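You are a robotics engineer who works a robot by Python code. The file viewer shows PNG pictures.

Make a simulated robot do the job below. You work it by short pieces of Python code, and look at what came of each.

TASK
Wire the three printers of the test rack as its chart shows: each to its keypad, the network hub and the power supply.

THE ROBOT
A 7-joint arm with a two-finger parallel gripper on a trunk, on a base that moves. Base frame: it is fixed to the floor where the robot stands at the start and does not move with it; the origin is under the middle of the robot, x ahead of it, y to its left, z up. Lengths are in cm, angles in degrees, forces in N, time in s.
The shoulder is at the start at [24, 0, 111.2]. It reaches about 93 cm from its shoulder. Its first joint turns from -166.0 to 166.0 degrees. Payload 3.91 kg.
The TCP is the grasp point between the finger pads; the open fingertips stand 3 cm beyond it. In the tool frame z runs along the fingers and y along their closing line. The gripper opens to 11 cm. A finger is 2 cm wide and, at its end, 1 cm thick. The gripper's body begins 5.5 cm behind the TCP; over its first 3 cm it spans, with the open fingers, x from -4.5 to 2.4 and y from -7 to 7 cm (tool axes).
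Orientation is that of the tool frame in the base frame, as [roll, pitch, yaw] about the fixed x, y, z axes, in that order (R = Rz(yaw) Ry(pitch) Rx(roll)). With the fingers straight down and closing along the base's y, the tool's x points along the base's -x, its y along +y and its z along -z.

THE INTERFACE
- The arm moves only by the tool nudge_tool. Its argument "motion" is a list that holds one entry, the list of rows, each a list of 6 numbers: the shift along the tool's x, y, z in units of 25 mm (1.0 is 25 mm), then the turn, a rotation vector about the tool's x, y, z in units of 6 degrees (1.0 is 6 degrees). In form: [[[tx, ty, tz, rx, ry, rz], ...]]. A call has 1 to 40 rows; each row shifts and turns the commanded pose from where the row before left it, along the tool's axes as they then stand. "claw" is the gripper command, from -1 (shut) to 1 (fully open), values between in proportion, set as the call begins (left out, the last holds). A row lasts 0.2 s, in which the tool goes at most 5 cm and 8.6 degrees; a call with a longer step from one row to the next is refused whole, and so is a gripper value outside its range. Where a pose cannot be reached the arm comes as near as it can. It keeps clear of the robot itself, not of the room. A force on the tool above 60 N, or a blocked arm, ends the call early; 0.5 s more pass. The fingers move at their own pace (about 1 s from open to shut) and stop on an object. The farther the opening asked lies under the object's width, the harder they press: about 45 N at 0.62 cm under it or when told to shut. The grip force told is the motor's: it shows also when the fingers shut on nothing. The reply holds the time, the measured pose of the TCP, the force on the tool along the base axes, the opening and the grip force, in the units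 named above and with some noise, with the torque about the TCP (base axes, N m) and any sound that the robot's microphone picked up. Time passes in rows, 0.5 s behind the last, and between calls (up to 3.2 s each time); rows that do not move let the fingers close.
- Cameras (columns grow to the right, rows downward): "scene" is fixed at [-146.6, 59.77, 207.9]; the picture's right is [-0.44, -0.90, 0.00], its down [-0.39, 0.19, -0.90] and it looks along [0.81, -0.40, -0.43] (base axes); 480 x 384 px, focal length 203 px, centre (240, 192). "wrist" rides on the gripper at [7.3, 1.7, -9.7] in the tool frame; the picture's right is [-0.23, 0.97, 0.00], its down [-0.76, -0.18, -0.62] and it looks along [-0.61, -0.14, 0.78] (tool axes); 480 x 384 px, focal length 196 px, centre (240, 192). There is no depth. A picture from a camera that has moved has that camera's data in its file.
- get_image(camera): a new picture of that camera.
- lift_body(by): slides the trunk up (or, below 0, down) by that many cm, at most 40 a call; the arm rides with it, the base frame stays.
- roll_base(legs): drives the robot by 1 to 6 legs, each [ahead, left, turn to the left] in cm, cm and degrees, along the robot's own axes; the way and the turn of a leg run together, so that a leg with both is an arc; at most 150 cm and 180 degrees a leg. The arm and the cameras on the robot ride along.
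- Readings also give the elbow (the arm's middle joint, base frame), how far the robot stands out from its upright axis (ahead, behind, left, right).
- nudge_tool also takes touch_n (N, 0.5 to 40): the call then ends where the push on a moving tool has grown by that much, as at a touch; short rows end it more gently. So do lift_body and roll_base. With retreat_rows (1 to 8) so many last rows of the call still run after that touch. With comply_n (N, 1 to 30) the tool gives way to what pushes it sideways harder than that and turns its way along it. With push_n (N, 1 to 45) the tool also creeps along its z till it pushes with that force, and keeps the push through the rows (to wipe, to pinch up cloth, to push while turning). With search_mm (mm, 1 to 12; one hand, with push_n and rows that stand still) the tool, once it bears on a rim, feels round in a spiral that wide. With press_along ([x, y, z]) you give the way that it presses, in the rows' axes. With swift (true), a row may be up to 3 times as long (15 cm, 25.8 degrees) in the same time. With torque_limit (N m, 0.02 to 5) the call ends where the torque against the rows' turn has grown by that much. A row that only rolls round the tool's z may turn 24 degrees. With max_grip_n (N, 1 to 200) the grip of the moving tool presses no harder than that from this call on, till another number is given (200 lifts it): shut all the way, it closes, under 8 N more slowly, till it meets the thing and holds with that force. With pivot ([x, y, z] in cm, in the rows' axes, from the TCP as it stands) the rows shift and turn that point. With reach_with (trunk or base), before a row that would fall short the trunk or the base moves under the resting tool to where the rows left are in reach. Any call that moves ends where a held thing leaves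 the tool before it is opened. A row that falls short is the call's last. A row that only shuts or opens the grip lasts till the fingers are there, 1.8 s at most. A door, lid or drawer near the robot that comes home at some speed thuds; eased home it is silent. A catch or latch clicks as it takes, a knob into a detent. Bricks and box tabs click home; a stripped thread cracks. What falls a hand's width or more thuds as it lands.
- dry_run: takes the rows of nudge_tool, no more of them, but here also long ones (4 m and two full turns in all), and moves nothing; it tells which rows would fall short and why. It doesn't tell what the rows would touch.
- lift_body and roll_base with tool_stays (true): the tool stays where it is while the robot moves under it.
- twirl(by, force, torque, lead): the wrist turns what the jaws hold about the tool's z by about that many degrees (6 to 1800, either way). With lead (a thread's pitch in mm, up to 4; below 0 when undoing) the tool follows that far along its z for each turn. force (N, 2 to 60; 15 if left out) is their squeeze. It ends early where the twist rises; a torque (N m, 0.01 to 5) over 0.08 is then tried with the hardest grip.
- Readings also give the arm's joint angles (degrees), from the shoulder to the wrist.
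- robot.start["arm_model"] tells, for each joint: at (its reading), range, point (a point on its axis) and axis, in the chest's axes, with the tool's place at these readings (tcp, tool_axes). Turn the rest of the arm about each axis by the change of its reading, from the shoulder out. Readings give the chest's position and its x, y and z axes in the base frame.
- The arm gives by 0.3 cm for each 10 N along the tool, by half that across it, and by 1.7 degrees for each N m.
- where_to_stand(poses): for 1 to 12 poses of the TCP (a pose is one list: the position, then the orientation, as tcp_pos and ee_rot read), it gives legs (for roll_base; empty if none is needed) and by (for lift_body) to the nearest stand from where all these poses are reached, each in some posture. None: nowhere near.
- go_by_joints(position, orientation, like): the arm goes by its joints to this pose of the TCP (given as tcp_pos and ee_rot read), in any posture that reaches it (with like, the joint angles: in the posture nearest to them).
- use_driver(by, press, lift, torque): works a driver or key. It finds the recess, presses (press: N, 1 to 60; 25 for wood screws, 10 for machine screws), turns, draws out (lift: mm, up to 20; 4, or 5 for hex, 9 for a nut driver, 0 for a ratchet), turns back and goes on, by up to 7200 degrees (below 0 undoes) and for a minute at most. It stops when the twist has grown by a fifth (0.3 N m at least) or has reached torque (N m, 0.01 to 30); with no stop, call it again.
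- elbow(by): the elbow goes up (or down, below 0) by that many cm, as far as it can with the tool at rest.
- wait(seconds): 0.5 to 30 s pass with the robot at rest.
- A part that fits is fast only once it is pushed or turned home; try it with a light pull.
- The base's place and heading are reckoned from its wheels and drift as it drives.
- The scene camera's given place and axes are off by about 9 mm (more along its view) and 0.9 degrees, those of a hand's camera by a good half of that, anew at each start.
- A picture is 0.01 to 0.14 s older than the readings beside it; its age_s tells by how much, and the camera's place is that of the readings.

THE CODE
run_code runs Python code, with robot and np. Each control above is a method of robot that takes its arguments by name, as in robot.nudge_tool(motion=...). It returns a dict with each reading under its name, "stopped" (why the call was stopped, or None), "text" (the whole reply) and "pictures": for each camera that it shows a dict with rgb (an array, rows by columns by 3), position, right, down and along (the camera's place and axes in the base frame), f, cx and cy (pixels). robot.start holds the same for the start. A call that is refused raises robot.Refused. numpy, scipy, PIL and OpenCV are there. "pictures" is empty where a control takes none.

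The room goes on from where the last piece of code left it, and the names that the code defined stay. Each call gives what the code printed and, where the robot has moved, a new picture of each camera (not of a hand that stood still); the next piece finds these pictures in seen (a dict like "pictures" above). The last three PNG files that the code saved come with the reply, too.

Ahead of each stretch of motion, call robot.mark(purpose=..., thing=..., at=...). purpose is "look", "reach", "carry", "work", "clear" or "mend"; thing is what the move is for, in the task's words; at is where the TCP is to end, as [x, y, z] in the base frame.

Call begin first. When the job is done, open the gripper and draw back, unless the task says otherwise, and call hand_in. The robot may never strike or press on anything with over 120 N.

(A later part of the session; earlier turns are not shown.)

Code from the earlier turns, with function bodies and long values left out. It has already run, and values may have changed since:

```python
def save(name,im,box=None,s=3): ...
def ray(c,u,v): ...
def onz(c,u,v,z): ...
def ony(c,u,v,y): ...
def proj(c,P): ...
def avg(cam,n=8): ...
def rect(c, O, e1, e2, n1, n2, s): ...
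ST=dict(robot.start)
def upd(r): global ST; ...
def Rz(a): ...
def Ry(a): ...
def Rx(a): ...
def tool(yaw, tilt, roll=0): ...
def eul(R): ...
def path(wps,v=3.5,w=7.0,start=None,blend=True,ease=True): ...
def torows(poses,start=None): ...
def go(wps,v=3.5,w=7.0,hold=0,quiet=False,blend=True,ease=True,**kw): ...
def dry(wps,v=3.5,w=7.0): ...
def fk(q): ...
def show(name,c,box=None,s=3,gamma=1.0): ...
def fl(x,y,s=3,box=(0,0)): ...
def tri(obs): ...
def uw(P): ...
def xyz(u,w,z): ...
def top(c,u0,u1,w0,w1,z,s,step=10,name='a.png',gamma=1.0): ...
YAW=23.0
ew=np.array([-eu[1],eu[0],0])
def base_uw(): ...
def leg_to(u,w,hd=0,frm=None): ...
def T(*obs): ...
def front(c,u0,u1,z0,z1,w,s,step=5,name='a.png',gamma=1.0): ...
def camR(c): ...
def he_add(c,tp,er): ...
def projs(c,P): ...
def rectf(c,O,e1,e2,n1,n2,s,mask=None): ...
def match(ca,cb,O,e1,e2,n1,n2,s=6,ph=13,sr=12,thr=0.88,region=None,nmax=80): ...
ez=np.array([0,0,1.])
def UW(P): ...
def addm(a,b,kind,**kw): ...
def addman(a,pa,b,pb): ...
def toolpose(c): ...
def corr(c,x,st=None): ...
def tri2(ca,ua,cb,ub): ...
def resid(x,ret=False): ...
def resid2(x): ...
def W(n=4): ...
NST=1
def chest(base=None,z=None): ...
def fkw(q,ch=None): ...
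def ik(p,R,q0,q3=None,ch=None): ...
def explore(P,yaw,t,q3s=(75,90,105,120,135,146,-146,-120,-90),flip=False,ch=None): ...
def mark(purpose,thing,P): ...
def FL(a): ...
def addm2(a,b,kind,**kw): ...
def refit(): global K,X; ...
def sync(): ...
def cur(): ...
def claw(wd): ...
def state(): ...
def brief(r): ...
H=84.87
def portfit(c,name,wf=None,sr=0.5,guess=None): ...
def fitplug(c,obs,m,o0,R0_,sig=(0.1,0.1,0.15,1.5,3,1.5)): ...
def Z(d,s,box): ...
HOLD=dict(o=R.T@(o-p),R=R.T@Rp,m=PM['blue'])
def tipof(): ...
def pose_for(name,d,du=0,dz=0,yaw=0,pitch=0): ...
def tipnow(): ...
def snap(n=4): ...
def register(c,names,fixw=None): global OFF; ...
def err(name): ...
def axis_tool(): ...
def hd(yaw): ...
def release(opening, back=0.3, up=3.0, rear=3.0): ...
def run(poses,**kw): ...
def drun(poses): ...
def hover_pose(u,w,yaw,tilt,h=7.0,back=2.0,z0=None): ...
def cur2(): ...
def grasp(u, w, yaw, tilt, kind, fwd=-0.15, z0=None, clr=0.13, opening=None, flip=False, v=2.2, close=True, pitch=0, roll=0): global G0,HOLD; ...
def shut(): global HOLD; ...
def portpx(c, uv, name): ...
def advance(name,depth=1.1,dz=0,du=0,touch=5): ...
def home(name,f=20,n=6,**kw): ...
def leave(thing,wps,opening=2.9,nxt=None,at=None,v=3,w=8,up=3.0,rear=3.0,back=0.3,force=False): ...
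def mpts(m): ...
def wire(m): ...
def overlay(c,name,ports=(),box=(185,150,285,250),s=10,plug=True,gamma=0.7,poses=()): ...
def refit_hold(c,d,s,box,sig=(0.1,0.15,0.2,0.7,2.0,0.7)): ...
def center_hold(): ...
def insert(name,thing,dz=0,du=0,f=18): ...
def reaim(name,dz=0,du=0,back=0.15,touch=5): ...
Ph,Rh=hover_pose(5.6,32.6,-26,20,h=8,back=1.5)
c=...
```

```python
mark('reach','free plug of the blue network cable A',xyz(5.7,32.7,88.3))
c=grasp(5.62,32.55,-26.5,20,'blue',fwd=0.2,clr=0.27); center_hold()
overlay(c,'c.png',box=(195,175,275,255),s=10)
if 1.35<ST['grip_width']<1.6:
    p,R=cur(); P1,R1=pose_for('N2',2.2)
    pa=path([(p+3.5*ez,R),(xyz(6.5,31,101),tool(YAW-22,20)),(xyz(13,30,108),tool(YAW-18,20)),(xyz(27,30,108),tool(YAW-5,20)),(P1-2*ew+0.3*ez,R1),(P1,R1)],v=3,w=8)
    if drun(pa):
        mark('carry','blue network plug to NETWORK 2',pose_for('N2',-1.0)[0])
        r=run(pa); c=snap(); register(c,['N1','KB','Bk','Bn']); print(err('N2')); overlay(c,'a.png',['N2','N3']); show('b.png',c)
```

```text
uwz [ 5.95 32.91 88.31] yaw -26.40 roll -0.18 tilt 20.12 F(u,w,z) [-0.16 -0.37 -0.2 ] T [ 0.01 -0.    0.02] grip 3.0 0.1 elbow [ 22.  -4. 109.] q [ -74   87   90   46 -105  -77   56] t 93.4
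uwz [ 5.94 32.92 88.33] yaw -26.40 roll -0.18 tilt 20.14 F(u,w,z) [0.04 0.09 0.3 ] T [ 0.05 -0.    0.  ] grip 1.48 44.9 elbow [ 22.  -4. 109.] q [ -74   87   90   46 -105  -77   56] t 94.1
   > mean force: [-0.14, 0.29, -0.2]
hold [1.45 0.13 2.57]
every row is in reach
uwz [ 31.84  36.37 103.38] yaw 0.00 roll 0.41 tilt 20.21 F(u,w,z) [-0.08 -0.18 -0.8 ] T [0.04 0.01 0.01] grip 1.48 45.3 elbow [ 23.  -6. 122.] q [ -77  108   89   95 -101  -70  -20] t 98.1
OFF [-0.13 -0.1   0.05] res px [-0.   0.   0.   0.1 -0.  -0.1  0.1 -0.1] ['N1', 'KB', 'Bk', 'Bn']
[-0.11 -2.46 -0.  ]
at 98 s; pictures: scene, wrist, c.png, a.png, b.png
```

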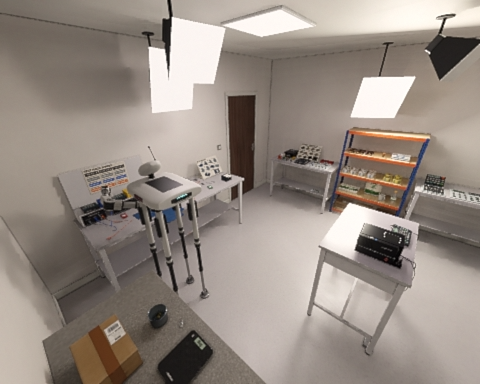

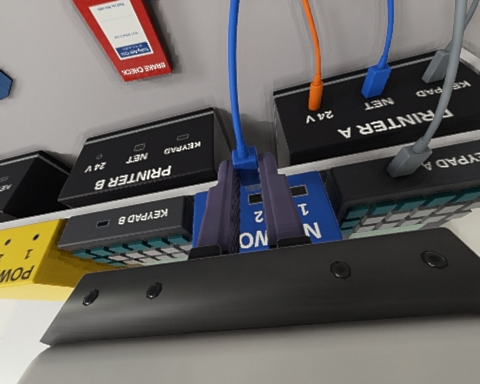

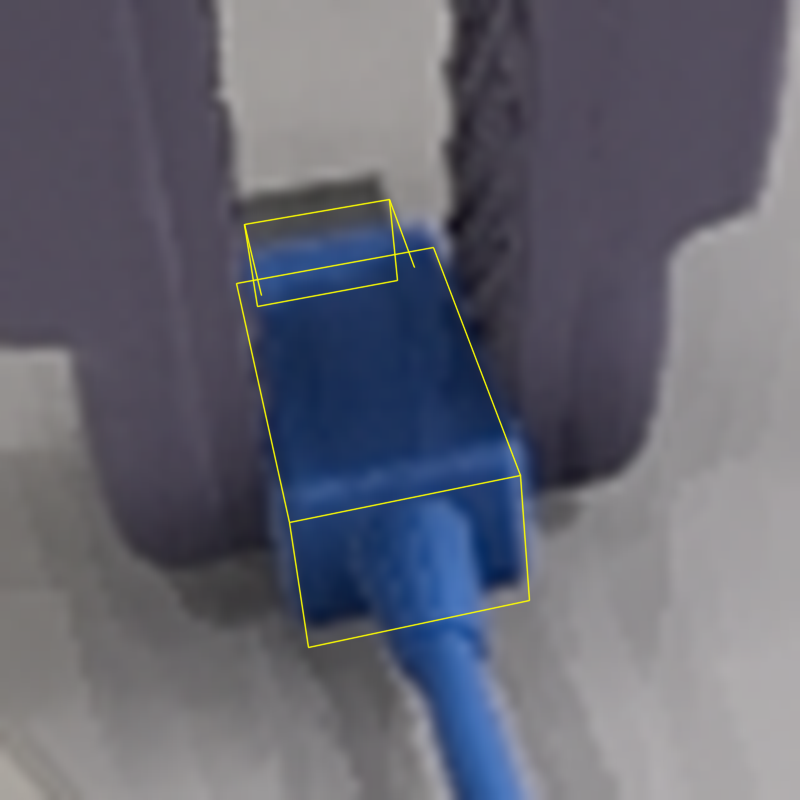

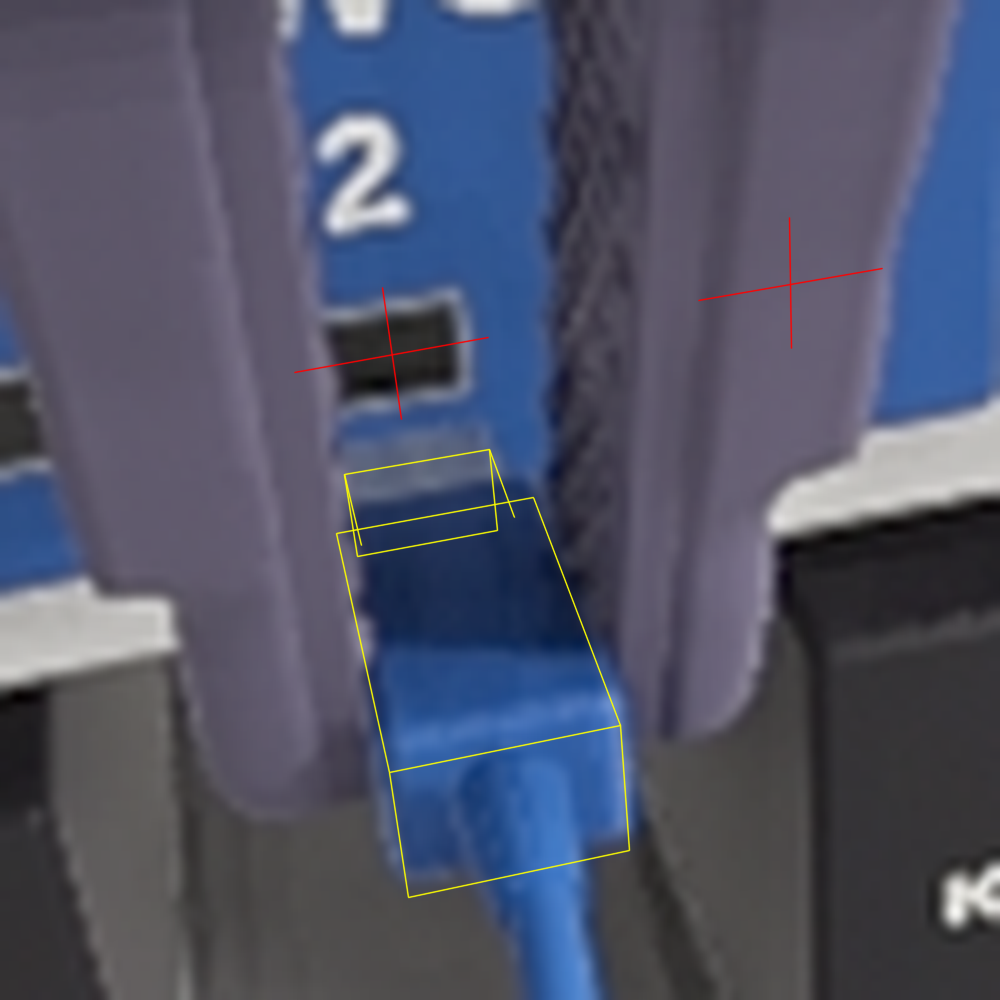

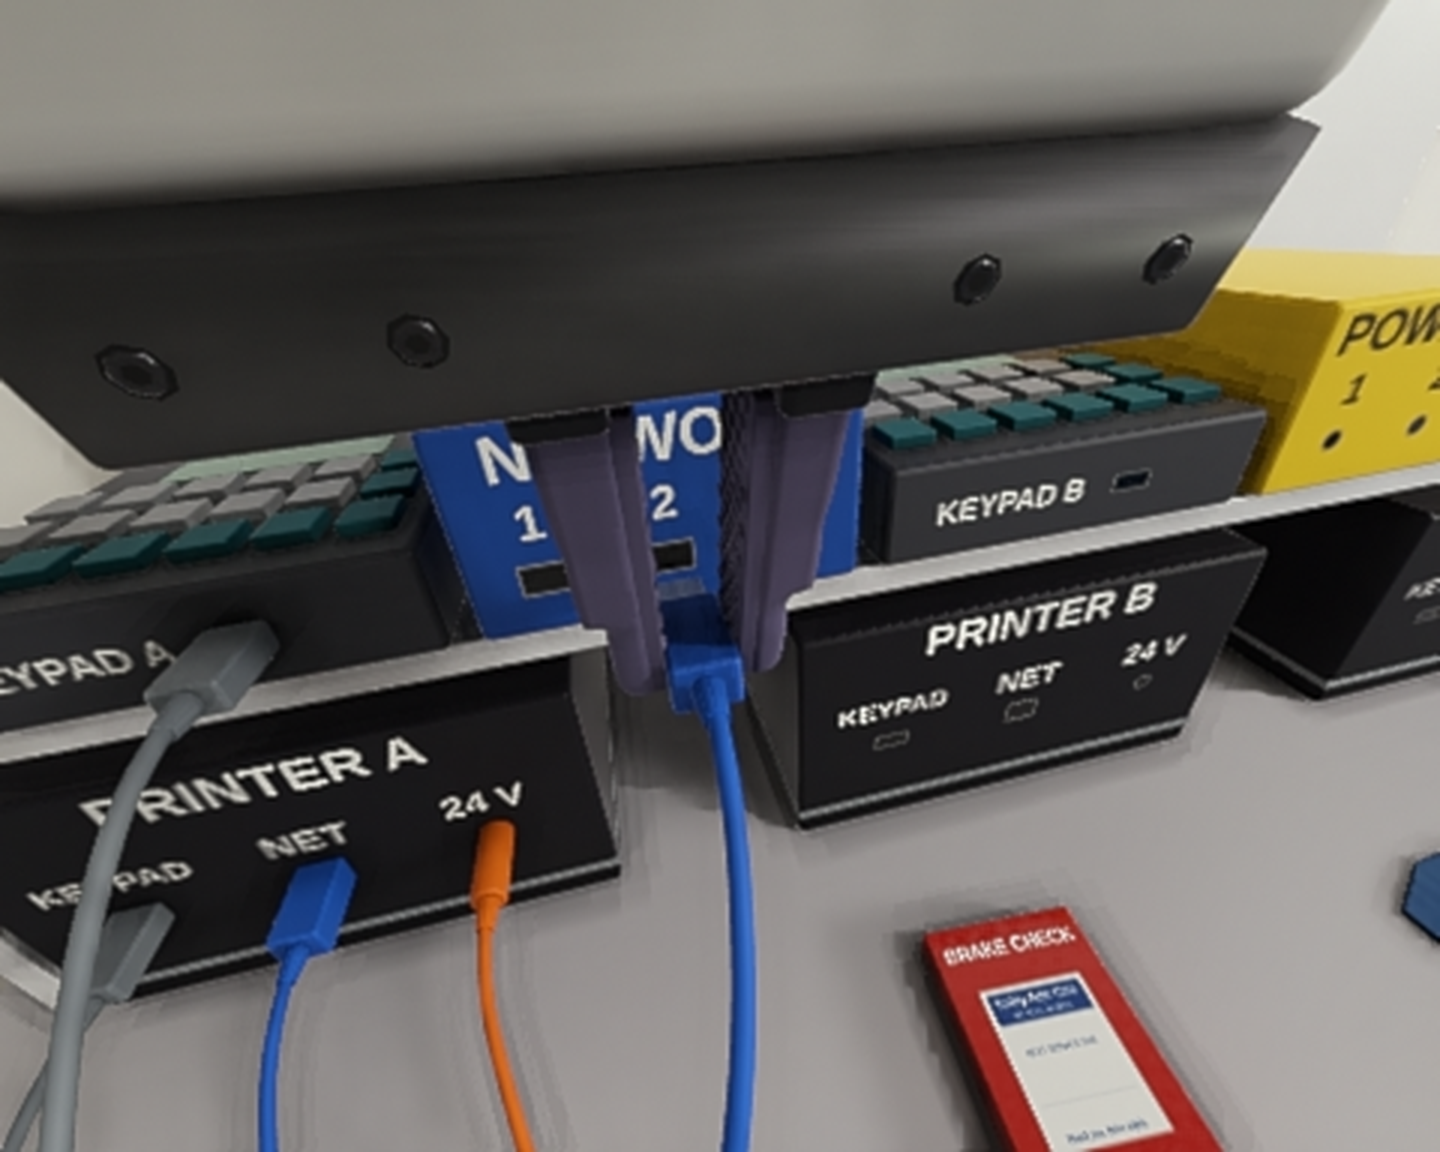

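```python
H=84.95
refit_hold(c,dict(tTR=(478,425),TFR=(522,478),TRR=(620,698),TRL=(388,746),BRL=(402,879),BRR=(629,829)),10,(185,150),sig=(0.12,0.05,0.15,0.5,1.0,0.5)); print(err('N2'))
def insert(name,thing,regs,dz=0,du=0,f=18,d=0.45):
    mark('work',thing,pose_for(name,-HOLD['m']['tl'])[0])
    P1,R1=pose_for(name,d,dz=dz,du=du)
    r=upd(robot.nudge_tool(motion=[torows(path([(P1,R1)],v=0.7,blend=False))]))
    c=snap(); register(c,regs,0.1); print('near',err(name))
    P1,R1=pose_for(name,0.2,dz=dz,du=du); P2,_=pose_for(name,-1.1,dz=dz,du=du)
    pa=[(P1,R1)]+path([(P2,R1)],v=0.27,ease=False,blend=False,start=(P1,R1))
    r=upd(robot.nudge_tool(motion=[torows(pa)],touch_n=5)); state(); print(r['stopped'] and r['stopped'][:40],[l for l in r['text'].split('\n') if 'heard' in l])
    c=snap(); register(c,regs,0.1); e=err(name); print('touch',e)
    if e[1]>HOLD['m']['tl']-0.72:
        r=home(name,f=f); c=snap(); register(c,regs,0.1); print('home',err(name))
    overlay(c,'a.png',[name]); return c
c=insert('N2','blue network plug into NETWORK 2',['N1','KB','Bk','Bn'],dz=-0.02)
```

```text
fit d(f,l,v,roll,pitch-down,yaw) [ 0.02  0.    0.18 -0.01 -0.08  0.57] res px [-0.3 -0.3 -0.5  0.3  0.3 -0.3  0.3 -0.3 -0.2  0.3  0.3  0.1]
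hold [ 1.37 -0.04  2.41] tilt for level plug 20.1 side 0.6
[-0.15 -2.43  0.18]
OFF [-0.03 -0.05 -0.07] res px [-0.   0.2 -0.   0.   0.1 -0.1  0.  -0.1] ['N1', 'KB', 'Bk', 'Bn']
near [ 0.13 -0.55 -0.04]
uwz [ 31.95  38.77 103.16] yaw -0.64 roll -0.04 tilt 19.95 F(u,w,z) [-1.43 -0.81 -0.7 ] T [ 0.01 -0.02  0.02] grip 1.48 44.9 elbow [ 24.  -3. 121.] q [ -73  107   90   90 -101  -71  -18] t 100.4
stopped in row 3: the force on the tool  []
OFF [-0.08 -0.06  0.01] res px [-0.1  0.3  0.  -0.  -0.  -0.2  0.1 -0.2] ['N1', 'KB', 'Bk', 'Bn']
touch [-0.03 -0.09 -0.  ]
at 100 s; pictures: scene, wrist, a.png
```

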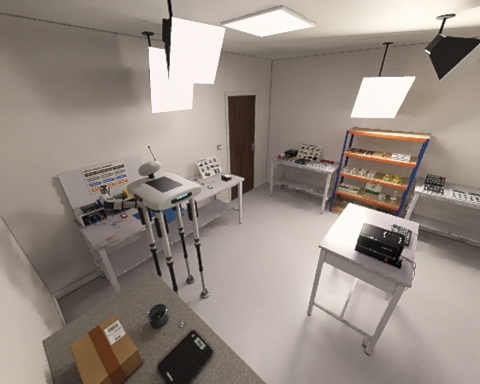

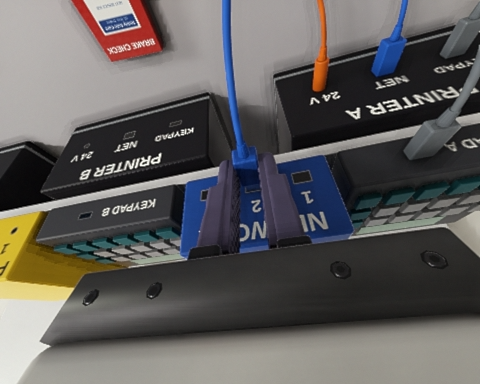

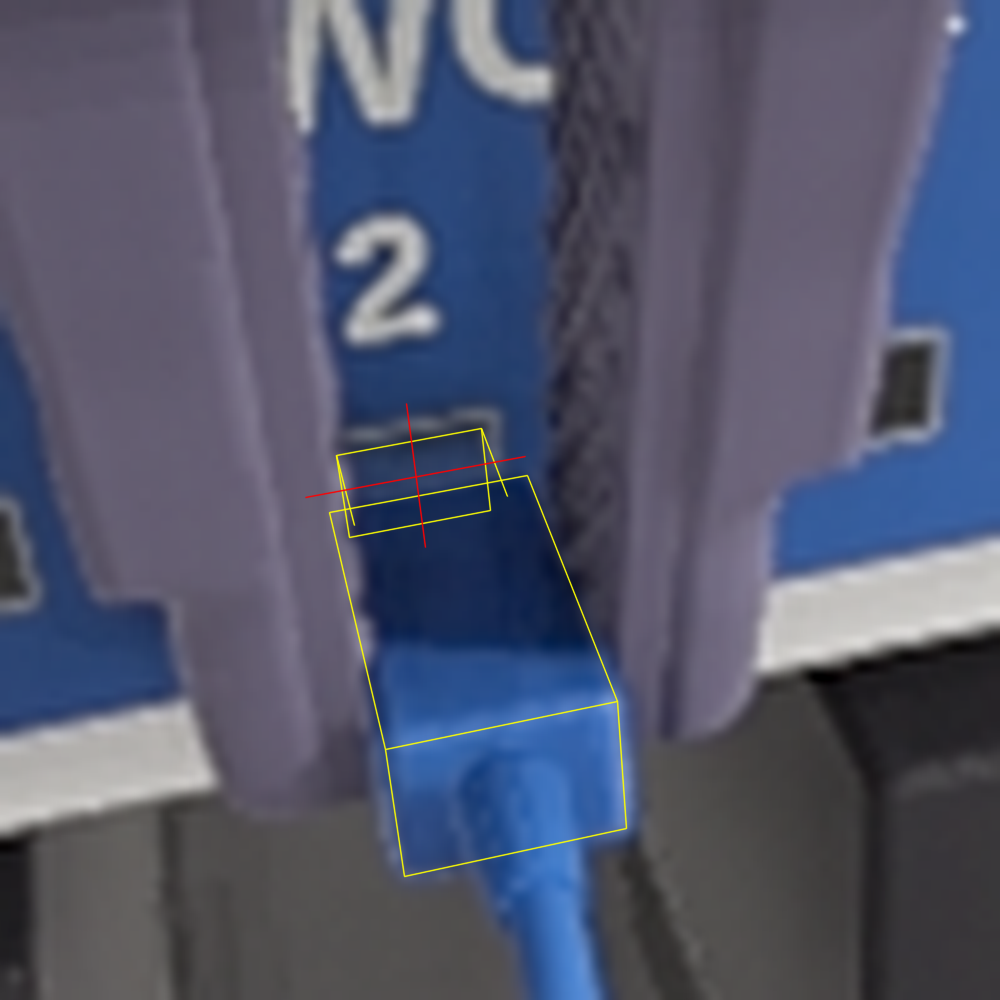

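```python
p,R=cur()
r=home('N2',f=14,n=3,search_mm=2.0,pivot=FL(tipof()))
c=snap(); register(c,['N1','KB','Bk','Bn'],0.1); print(err('N2')); overlay(c,'a.png',['N2'])
```

```text
uwz [ 31.91  39.87 103.13] yaw -0.44 roll 0.06 tilt 19.19 F(u,w,z) [-1.34 -0.84  1.9 ] T [0.04 0.02 0.07] grip 1.48 45.0 elbow [ 25.  -2. 121.] q [ -70  107   90   87 -101  -72  -17] t 104.9
   STOPPED stopped in row 3: it sank and bears again, or is held from two sides; the commanded pose is now the measured one
   > mean force: [-5.17, -2.64, 0.15]
   > the tool went since the first touch: [0.58, 0.26, 0.01]
   > heard: snap
   > stopped in row 3: it sank and bears again, or is held from two sides; the commanded pose is now the measured one
err [-0.09  0.98 -0.08]
OFF [-0.13 -0.05 -0.09] res px [-0.1  0.1  0.   0.2  0.  -0.2  0.1 -0.2] ['N1', 'KB', 'Bk', 'Bn']
[-0.04  0.97  0.02]
at 105 s; pictures: scene, wrist, a.png
```

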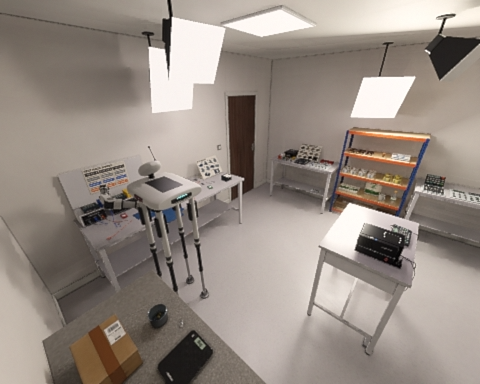

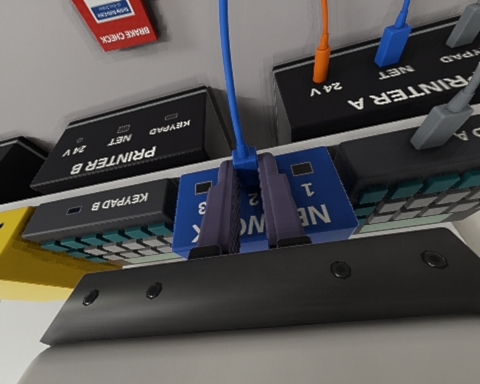

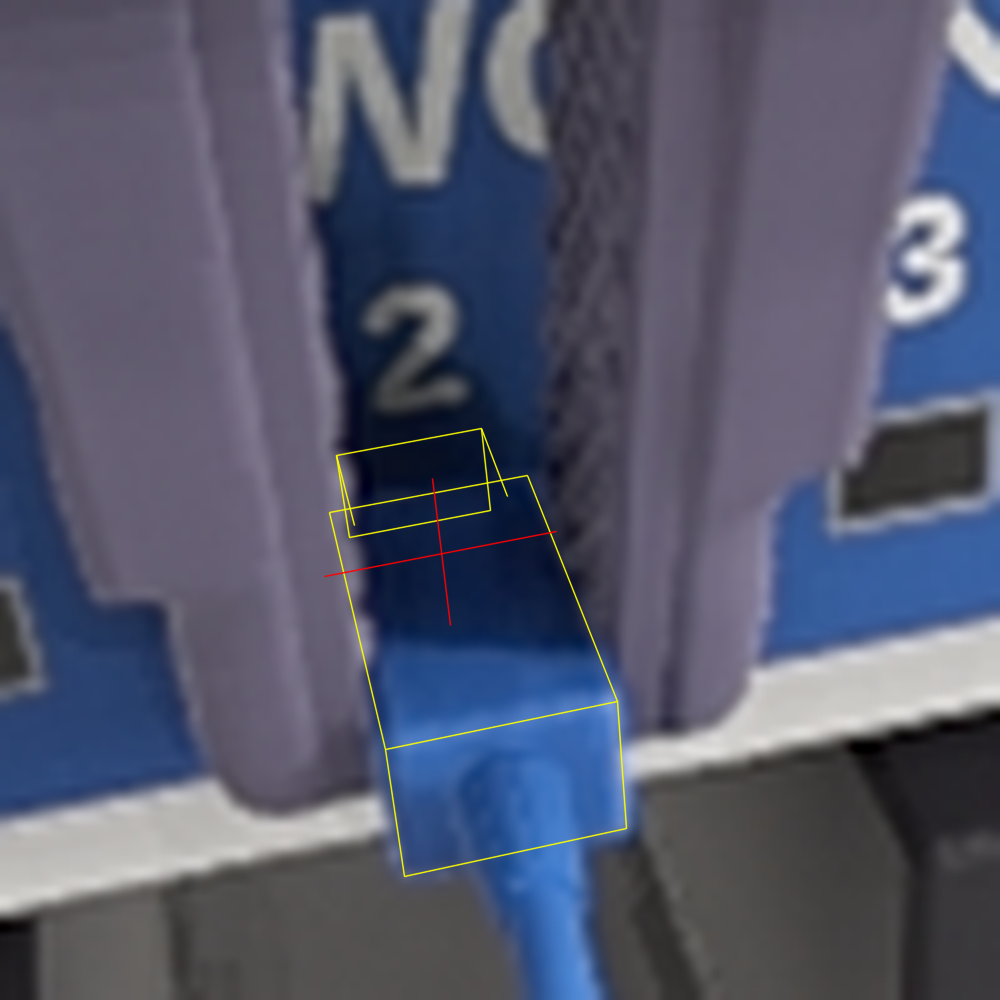

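```python
pre,w1=release(2.9,back=0.05,up=3.5,rear=2)
pa=path([w1,(xyz(38,30,110),tool(YAW,18))],v=3,start=pre[-1])
mark('clear','blue network plug at NETWORK 2',pa[-1][0]); r=run(pre+pa,claw=claw(2.9))
mark('reach','blue network cable for printer B',xyz(112,47,88.3))
def drive(u,w=-41.3,h=0):
    global NST
    r=upd(robot.roll_base(legs=[leg_to(u,w,h)])); NST+=1; brief(r); print('base',base_uw()); return r
drive(73)
pa=path([(xyz(80,26,109),tool(YAW,15)),(xyz(103,25,101),tool(YAW,8))],v=4)
if drun(pa):
    r=run(pa); c=snap(); show('a.png',c); top(c,85,130,15,58,H+0.4,28,step=2,name='b.png')
```

```text
uwz [ 37.96  30.09 110.04] yaw -0.27 roll -0.19 tilt 18.10 F(u,w,z) [-0.3 -0.2 -0.1] T [-0.02  0.04 -0.02] grip 2.88 0.0 elbow [ 23.  -9. 123.] q [ -81  108   75  107 -104  -83  -30] t 107.8
uwz [ 54.79  30.08 109.96] yaw -0.19 roll -0.21 tilt 18.07 F(u,w,z) [-0.34 -0.29  0.3 ] T [ 0.02 -0.01 -0.02] grip 2.88 0.0 elbow [ 40.  -9. 123.] q [ -81  108   75  107 -104  -83  -30] t 109.9
base [ 73.06 -41.15   0.  ]
every row is in reach
uwz [103.07  24.99 101.14] yaw -0.02 roll -0.07 tilt 7.81 F(u,w,z) [ 0.24 -0.21 -0.1 ] T [-0.01 -0.01 -0.02] grip 2.88 0.0 elbow [ 67.  17. 120.] q [-15 105  86 102 -97 -90 -88] t 113.1
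at 113 s; pictures: scene, wrist, a.png, b.png
```

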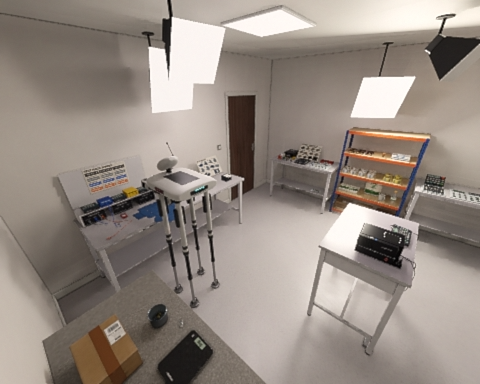

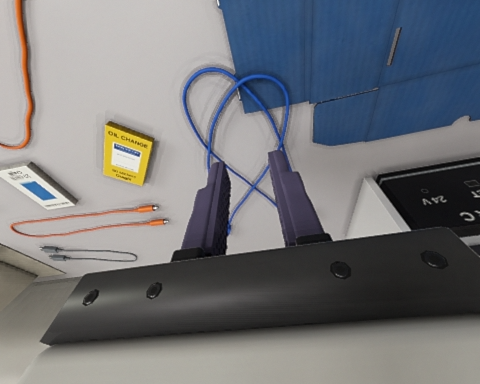

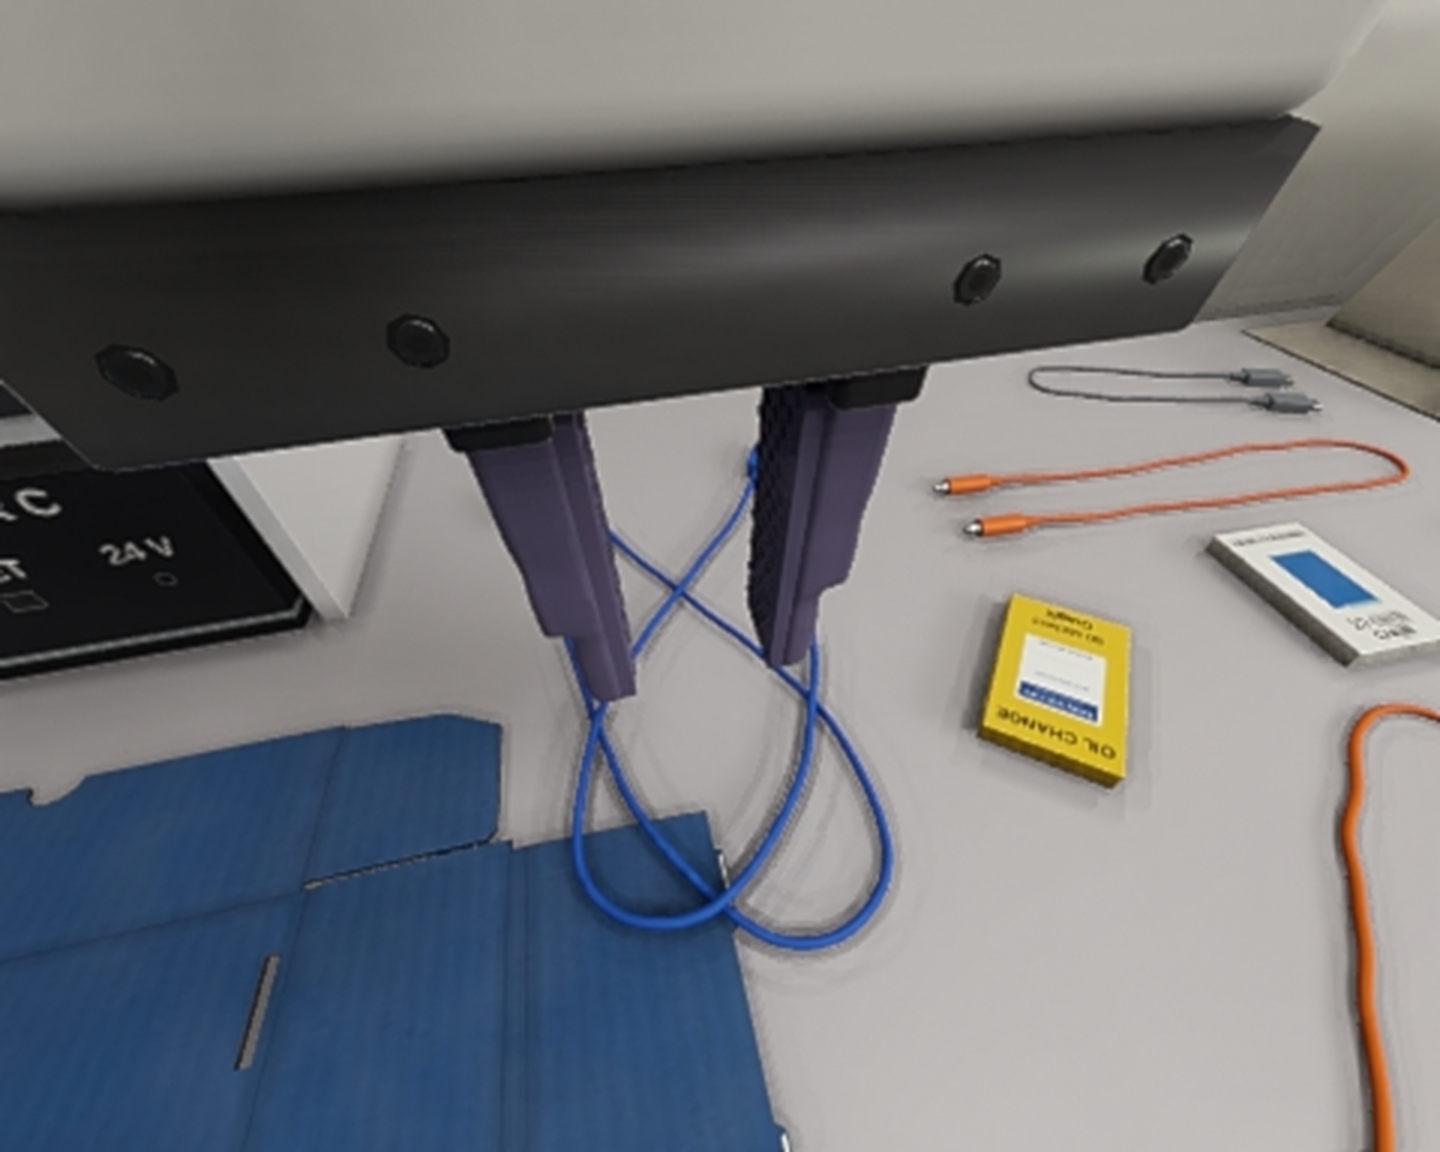

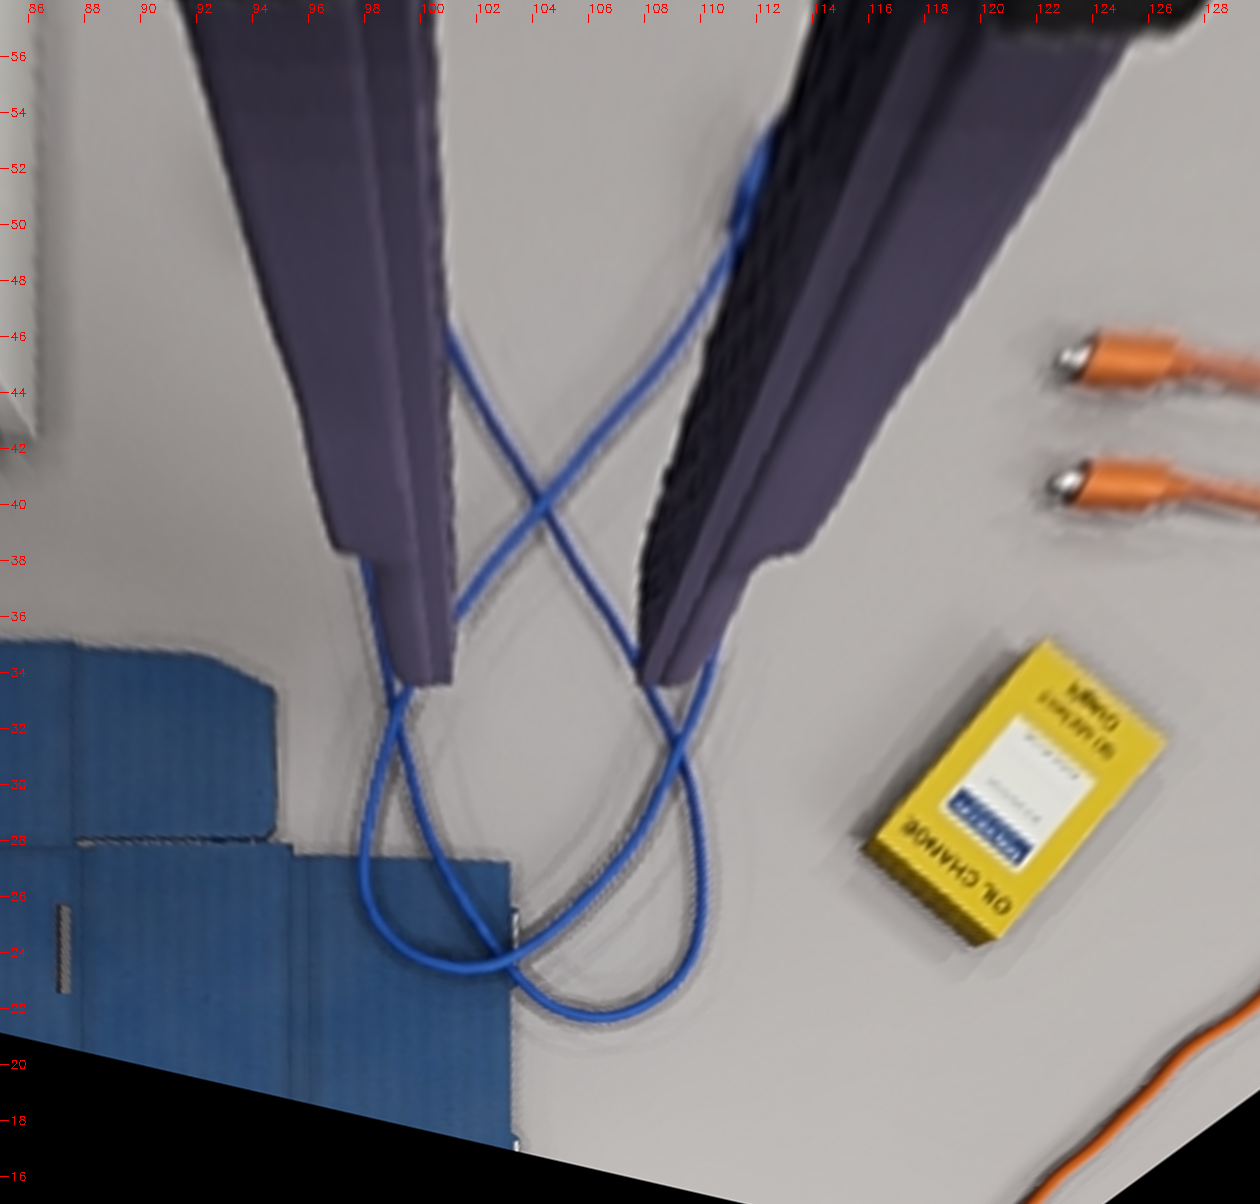

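```python
Ph,Rh=hover_pose(111.6,50.2,-27,30,h=7,back=2)
pa=path([(Ph,Rh)])
if drun(pa):
    r=run(pa); c=snap(); show('a.png',c); top(c,104,120,42,58,H+1.1,65,step=1,name='b.png')
```

```text
every row is in reach
uwz [110.96  48.17  95.1 ] yaw -26.97 roll 0.31 tilt 29.94 F(u,w,z) [ 0.37 -0.16  0.4 ] T [ 0.02 -0.01  0.  ] grip 2.88 0.0 elbow [ 77.  19. 113.] q [  0  95  94  62 -78 -65 -39] t 115.5
at 115 s; pictures: scene, wrist, a.png, b.png
```

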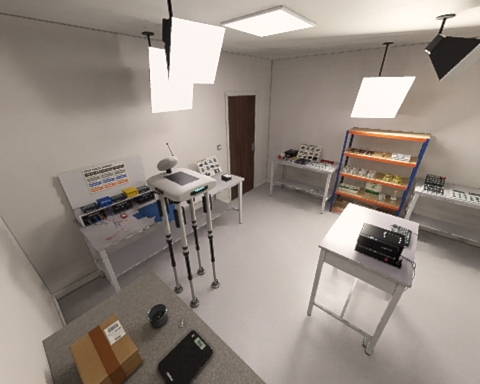

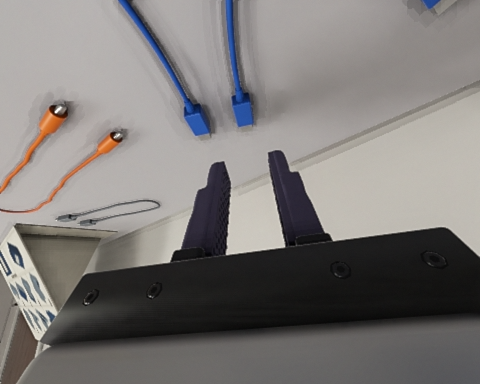

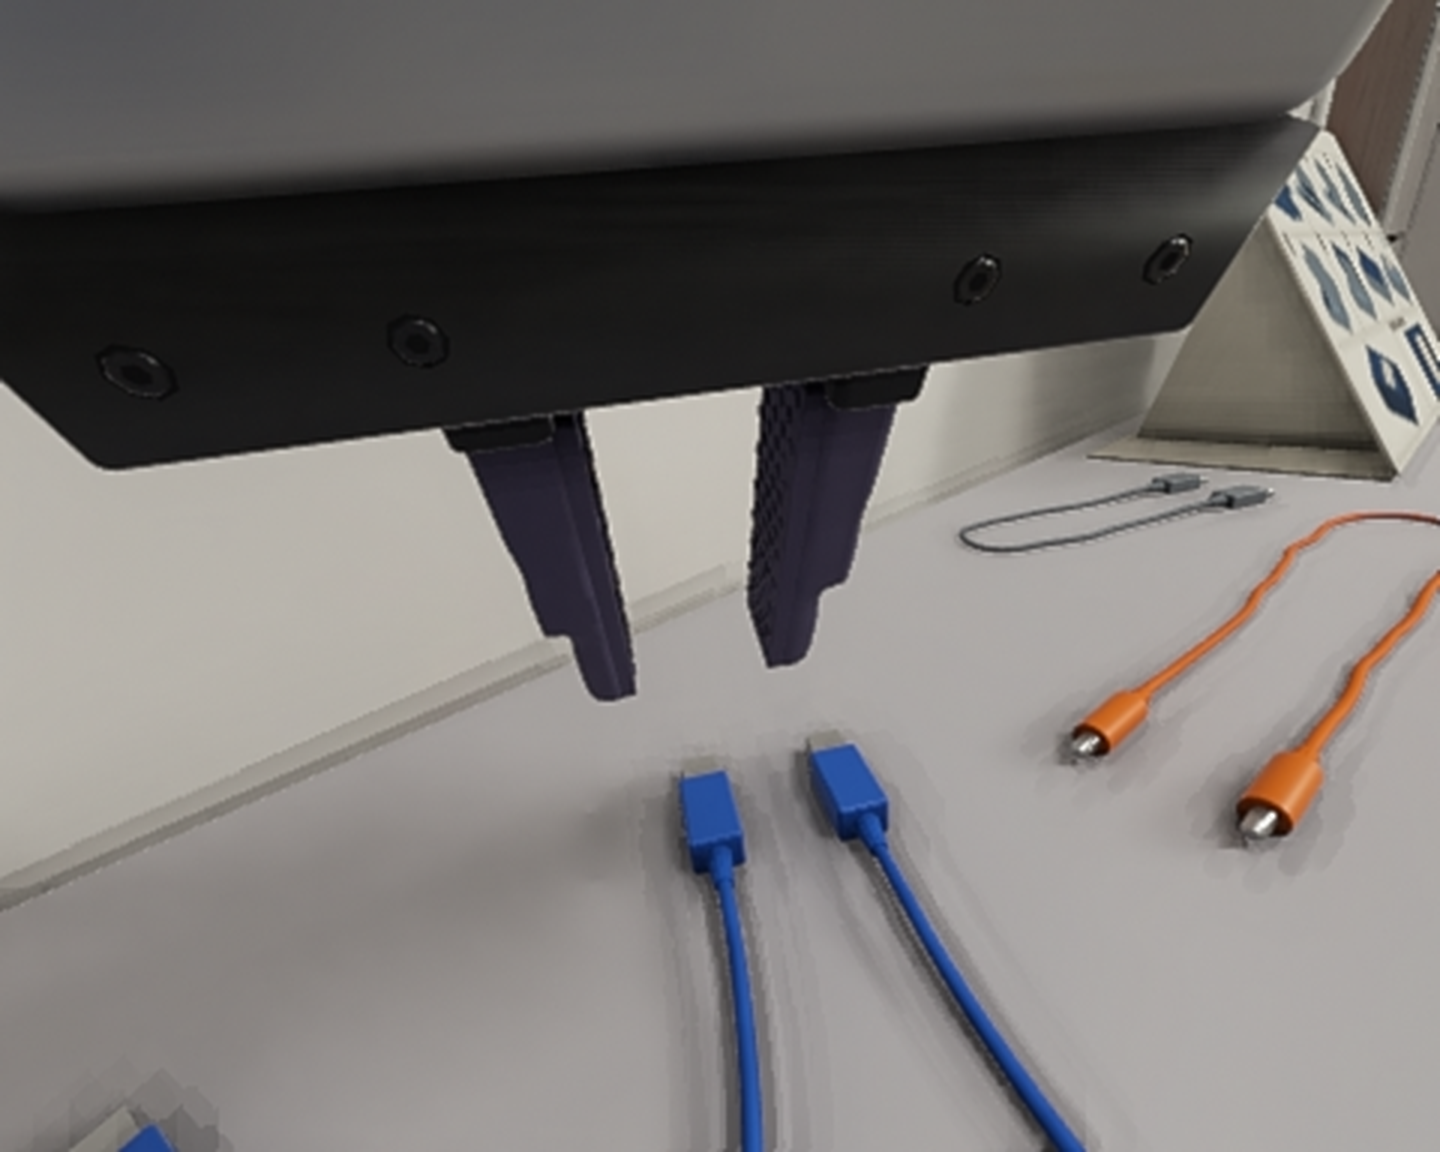

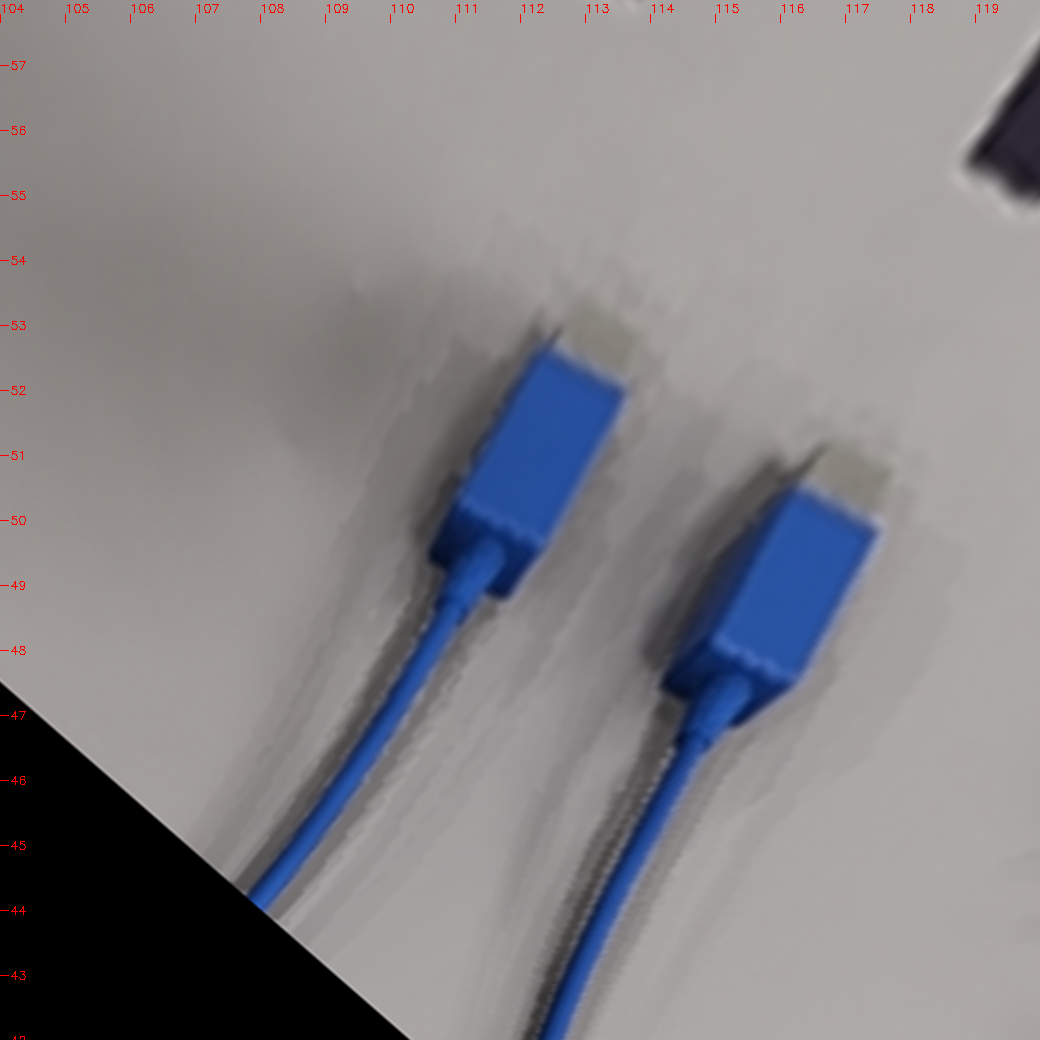

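```python
mark('reach','blue network cable for printer B',xyz(111.6,49.8,88.3))
c=grasp(111.68,49.9,-28,30,'blue',fwd=-0.15,clr=0.2); center_hold()
overlay(c,'c.png',box=(185,150,285,250),s=10)
if 1.35<ST['grip_width']<1.6:
    p,R=cur(); P1,R1=pose_for('Bn',2.2)
    pa=path([(p+3.5*ez,R),(xyz(107,44,101),tool(YAW-22,30)),(xyz(98,33,107),tool(YAW-5,30)),(xyz(80,27,106),tool(YAW+15,30)),(xyz(58,28,100),tool(YAW+15,30)),(P1-3.5*ew+1.5*ez,R1),(P1-1.5*ew,R1),(P1,R1)],v=3,w=8)
    print(len(pa))
    if drun(pa):
        mark('carry','blue network plug to printer B NET',pose_for('Bn',-1.0)[0])
        r=run(pa[:-2]); c=snap(); register(c,['Bk','Bp','Ck','Cn']); print(err('Bn')); show('b.png',c)
        S=avg('scene',8); top(S,40,150,-6,64,H+0.5,12,step=5,name='a.png');
```

```text
uwz [111.5   50.01  88.36] yaw -28.07 roll -0.12 tilt 30.44 F(u,w,z) [-0.91  0.17 -0.3 ] T [-0.01 -0.01 -0.01] grip 2.88 0.0 elbow [ 78.  19. 109.] q [  3  87  95  55 -74 -59 -35] t 116.9
uwz [111.53  49.99  88.36] yaw -28.08 roll -0.13 tilt 30.46 F(u,w,z) [-0.34 -1.05  1.  ] T [ 0.   -0.02  0.02] grip 1.48 45.4 elbow [ 78.  19. 109.] q [  3  87  95  55 -74 -59 -35] t 117.7
   > mean force: [-0.01, 0.29, -0.11]
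hold [ 1.46 -0.17  2.46]
32
every row is in reach
uwz [46.47 32.72 94.19] yaw 0.43 roll -0.13 tilt 30.29 F(u,w,z) [-0.37  0.16 -0.4 ] T [-0.01  0.   -0.01] grip 1.48 45.1 elbow [ 37. -13. 110.] q [-88  89  87 109 -78 -65 -23] t 124.2
  weak Bp [52.18 90.12  0.33]
OFF [-0.16 -0.11 -0.06] res px [ 0.   0.4  0.1 -0.2 -0.2 -0.3] ['Bk', 'Ck', 'Cn']
[ 0.55 -5.65  1.51]
at 125 s; pictures: scene, wrist, c.png, b.png, a.png
```

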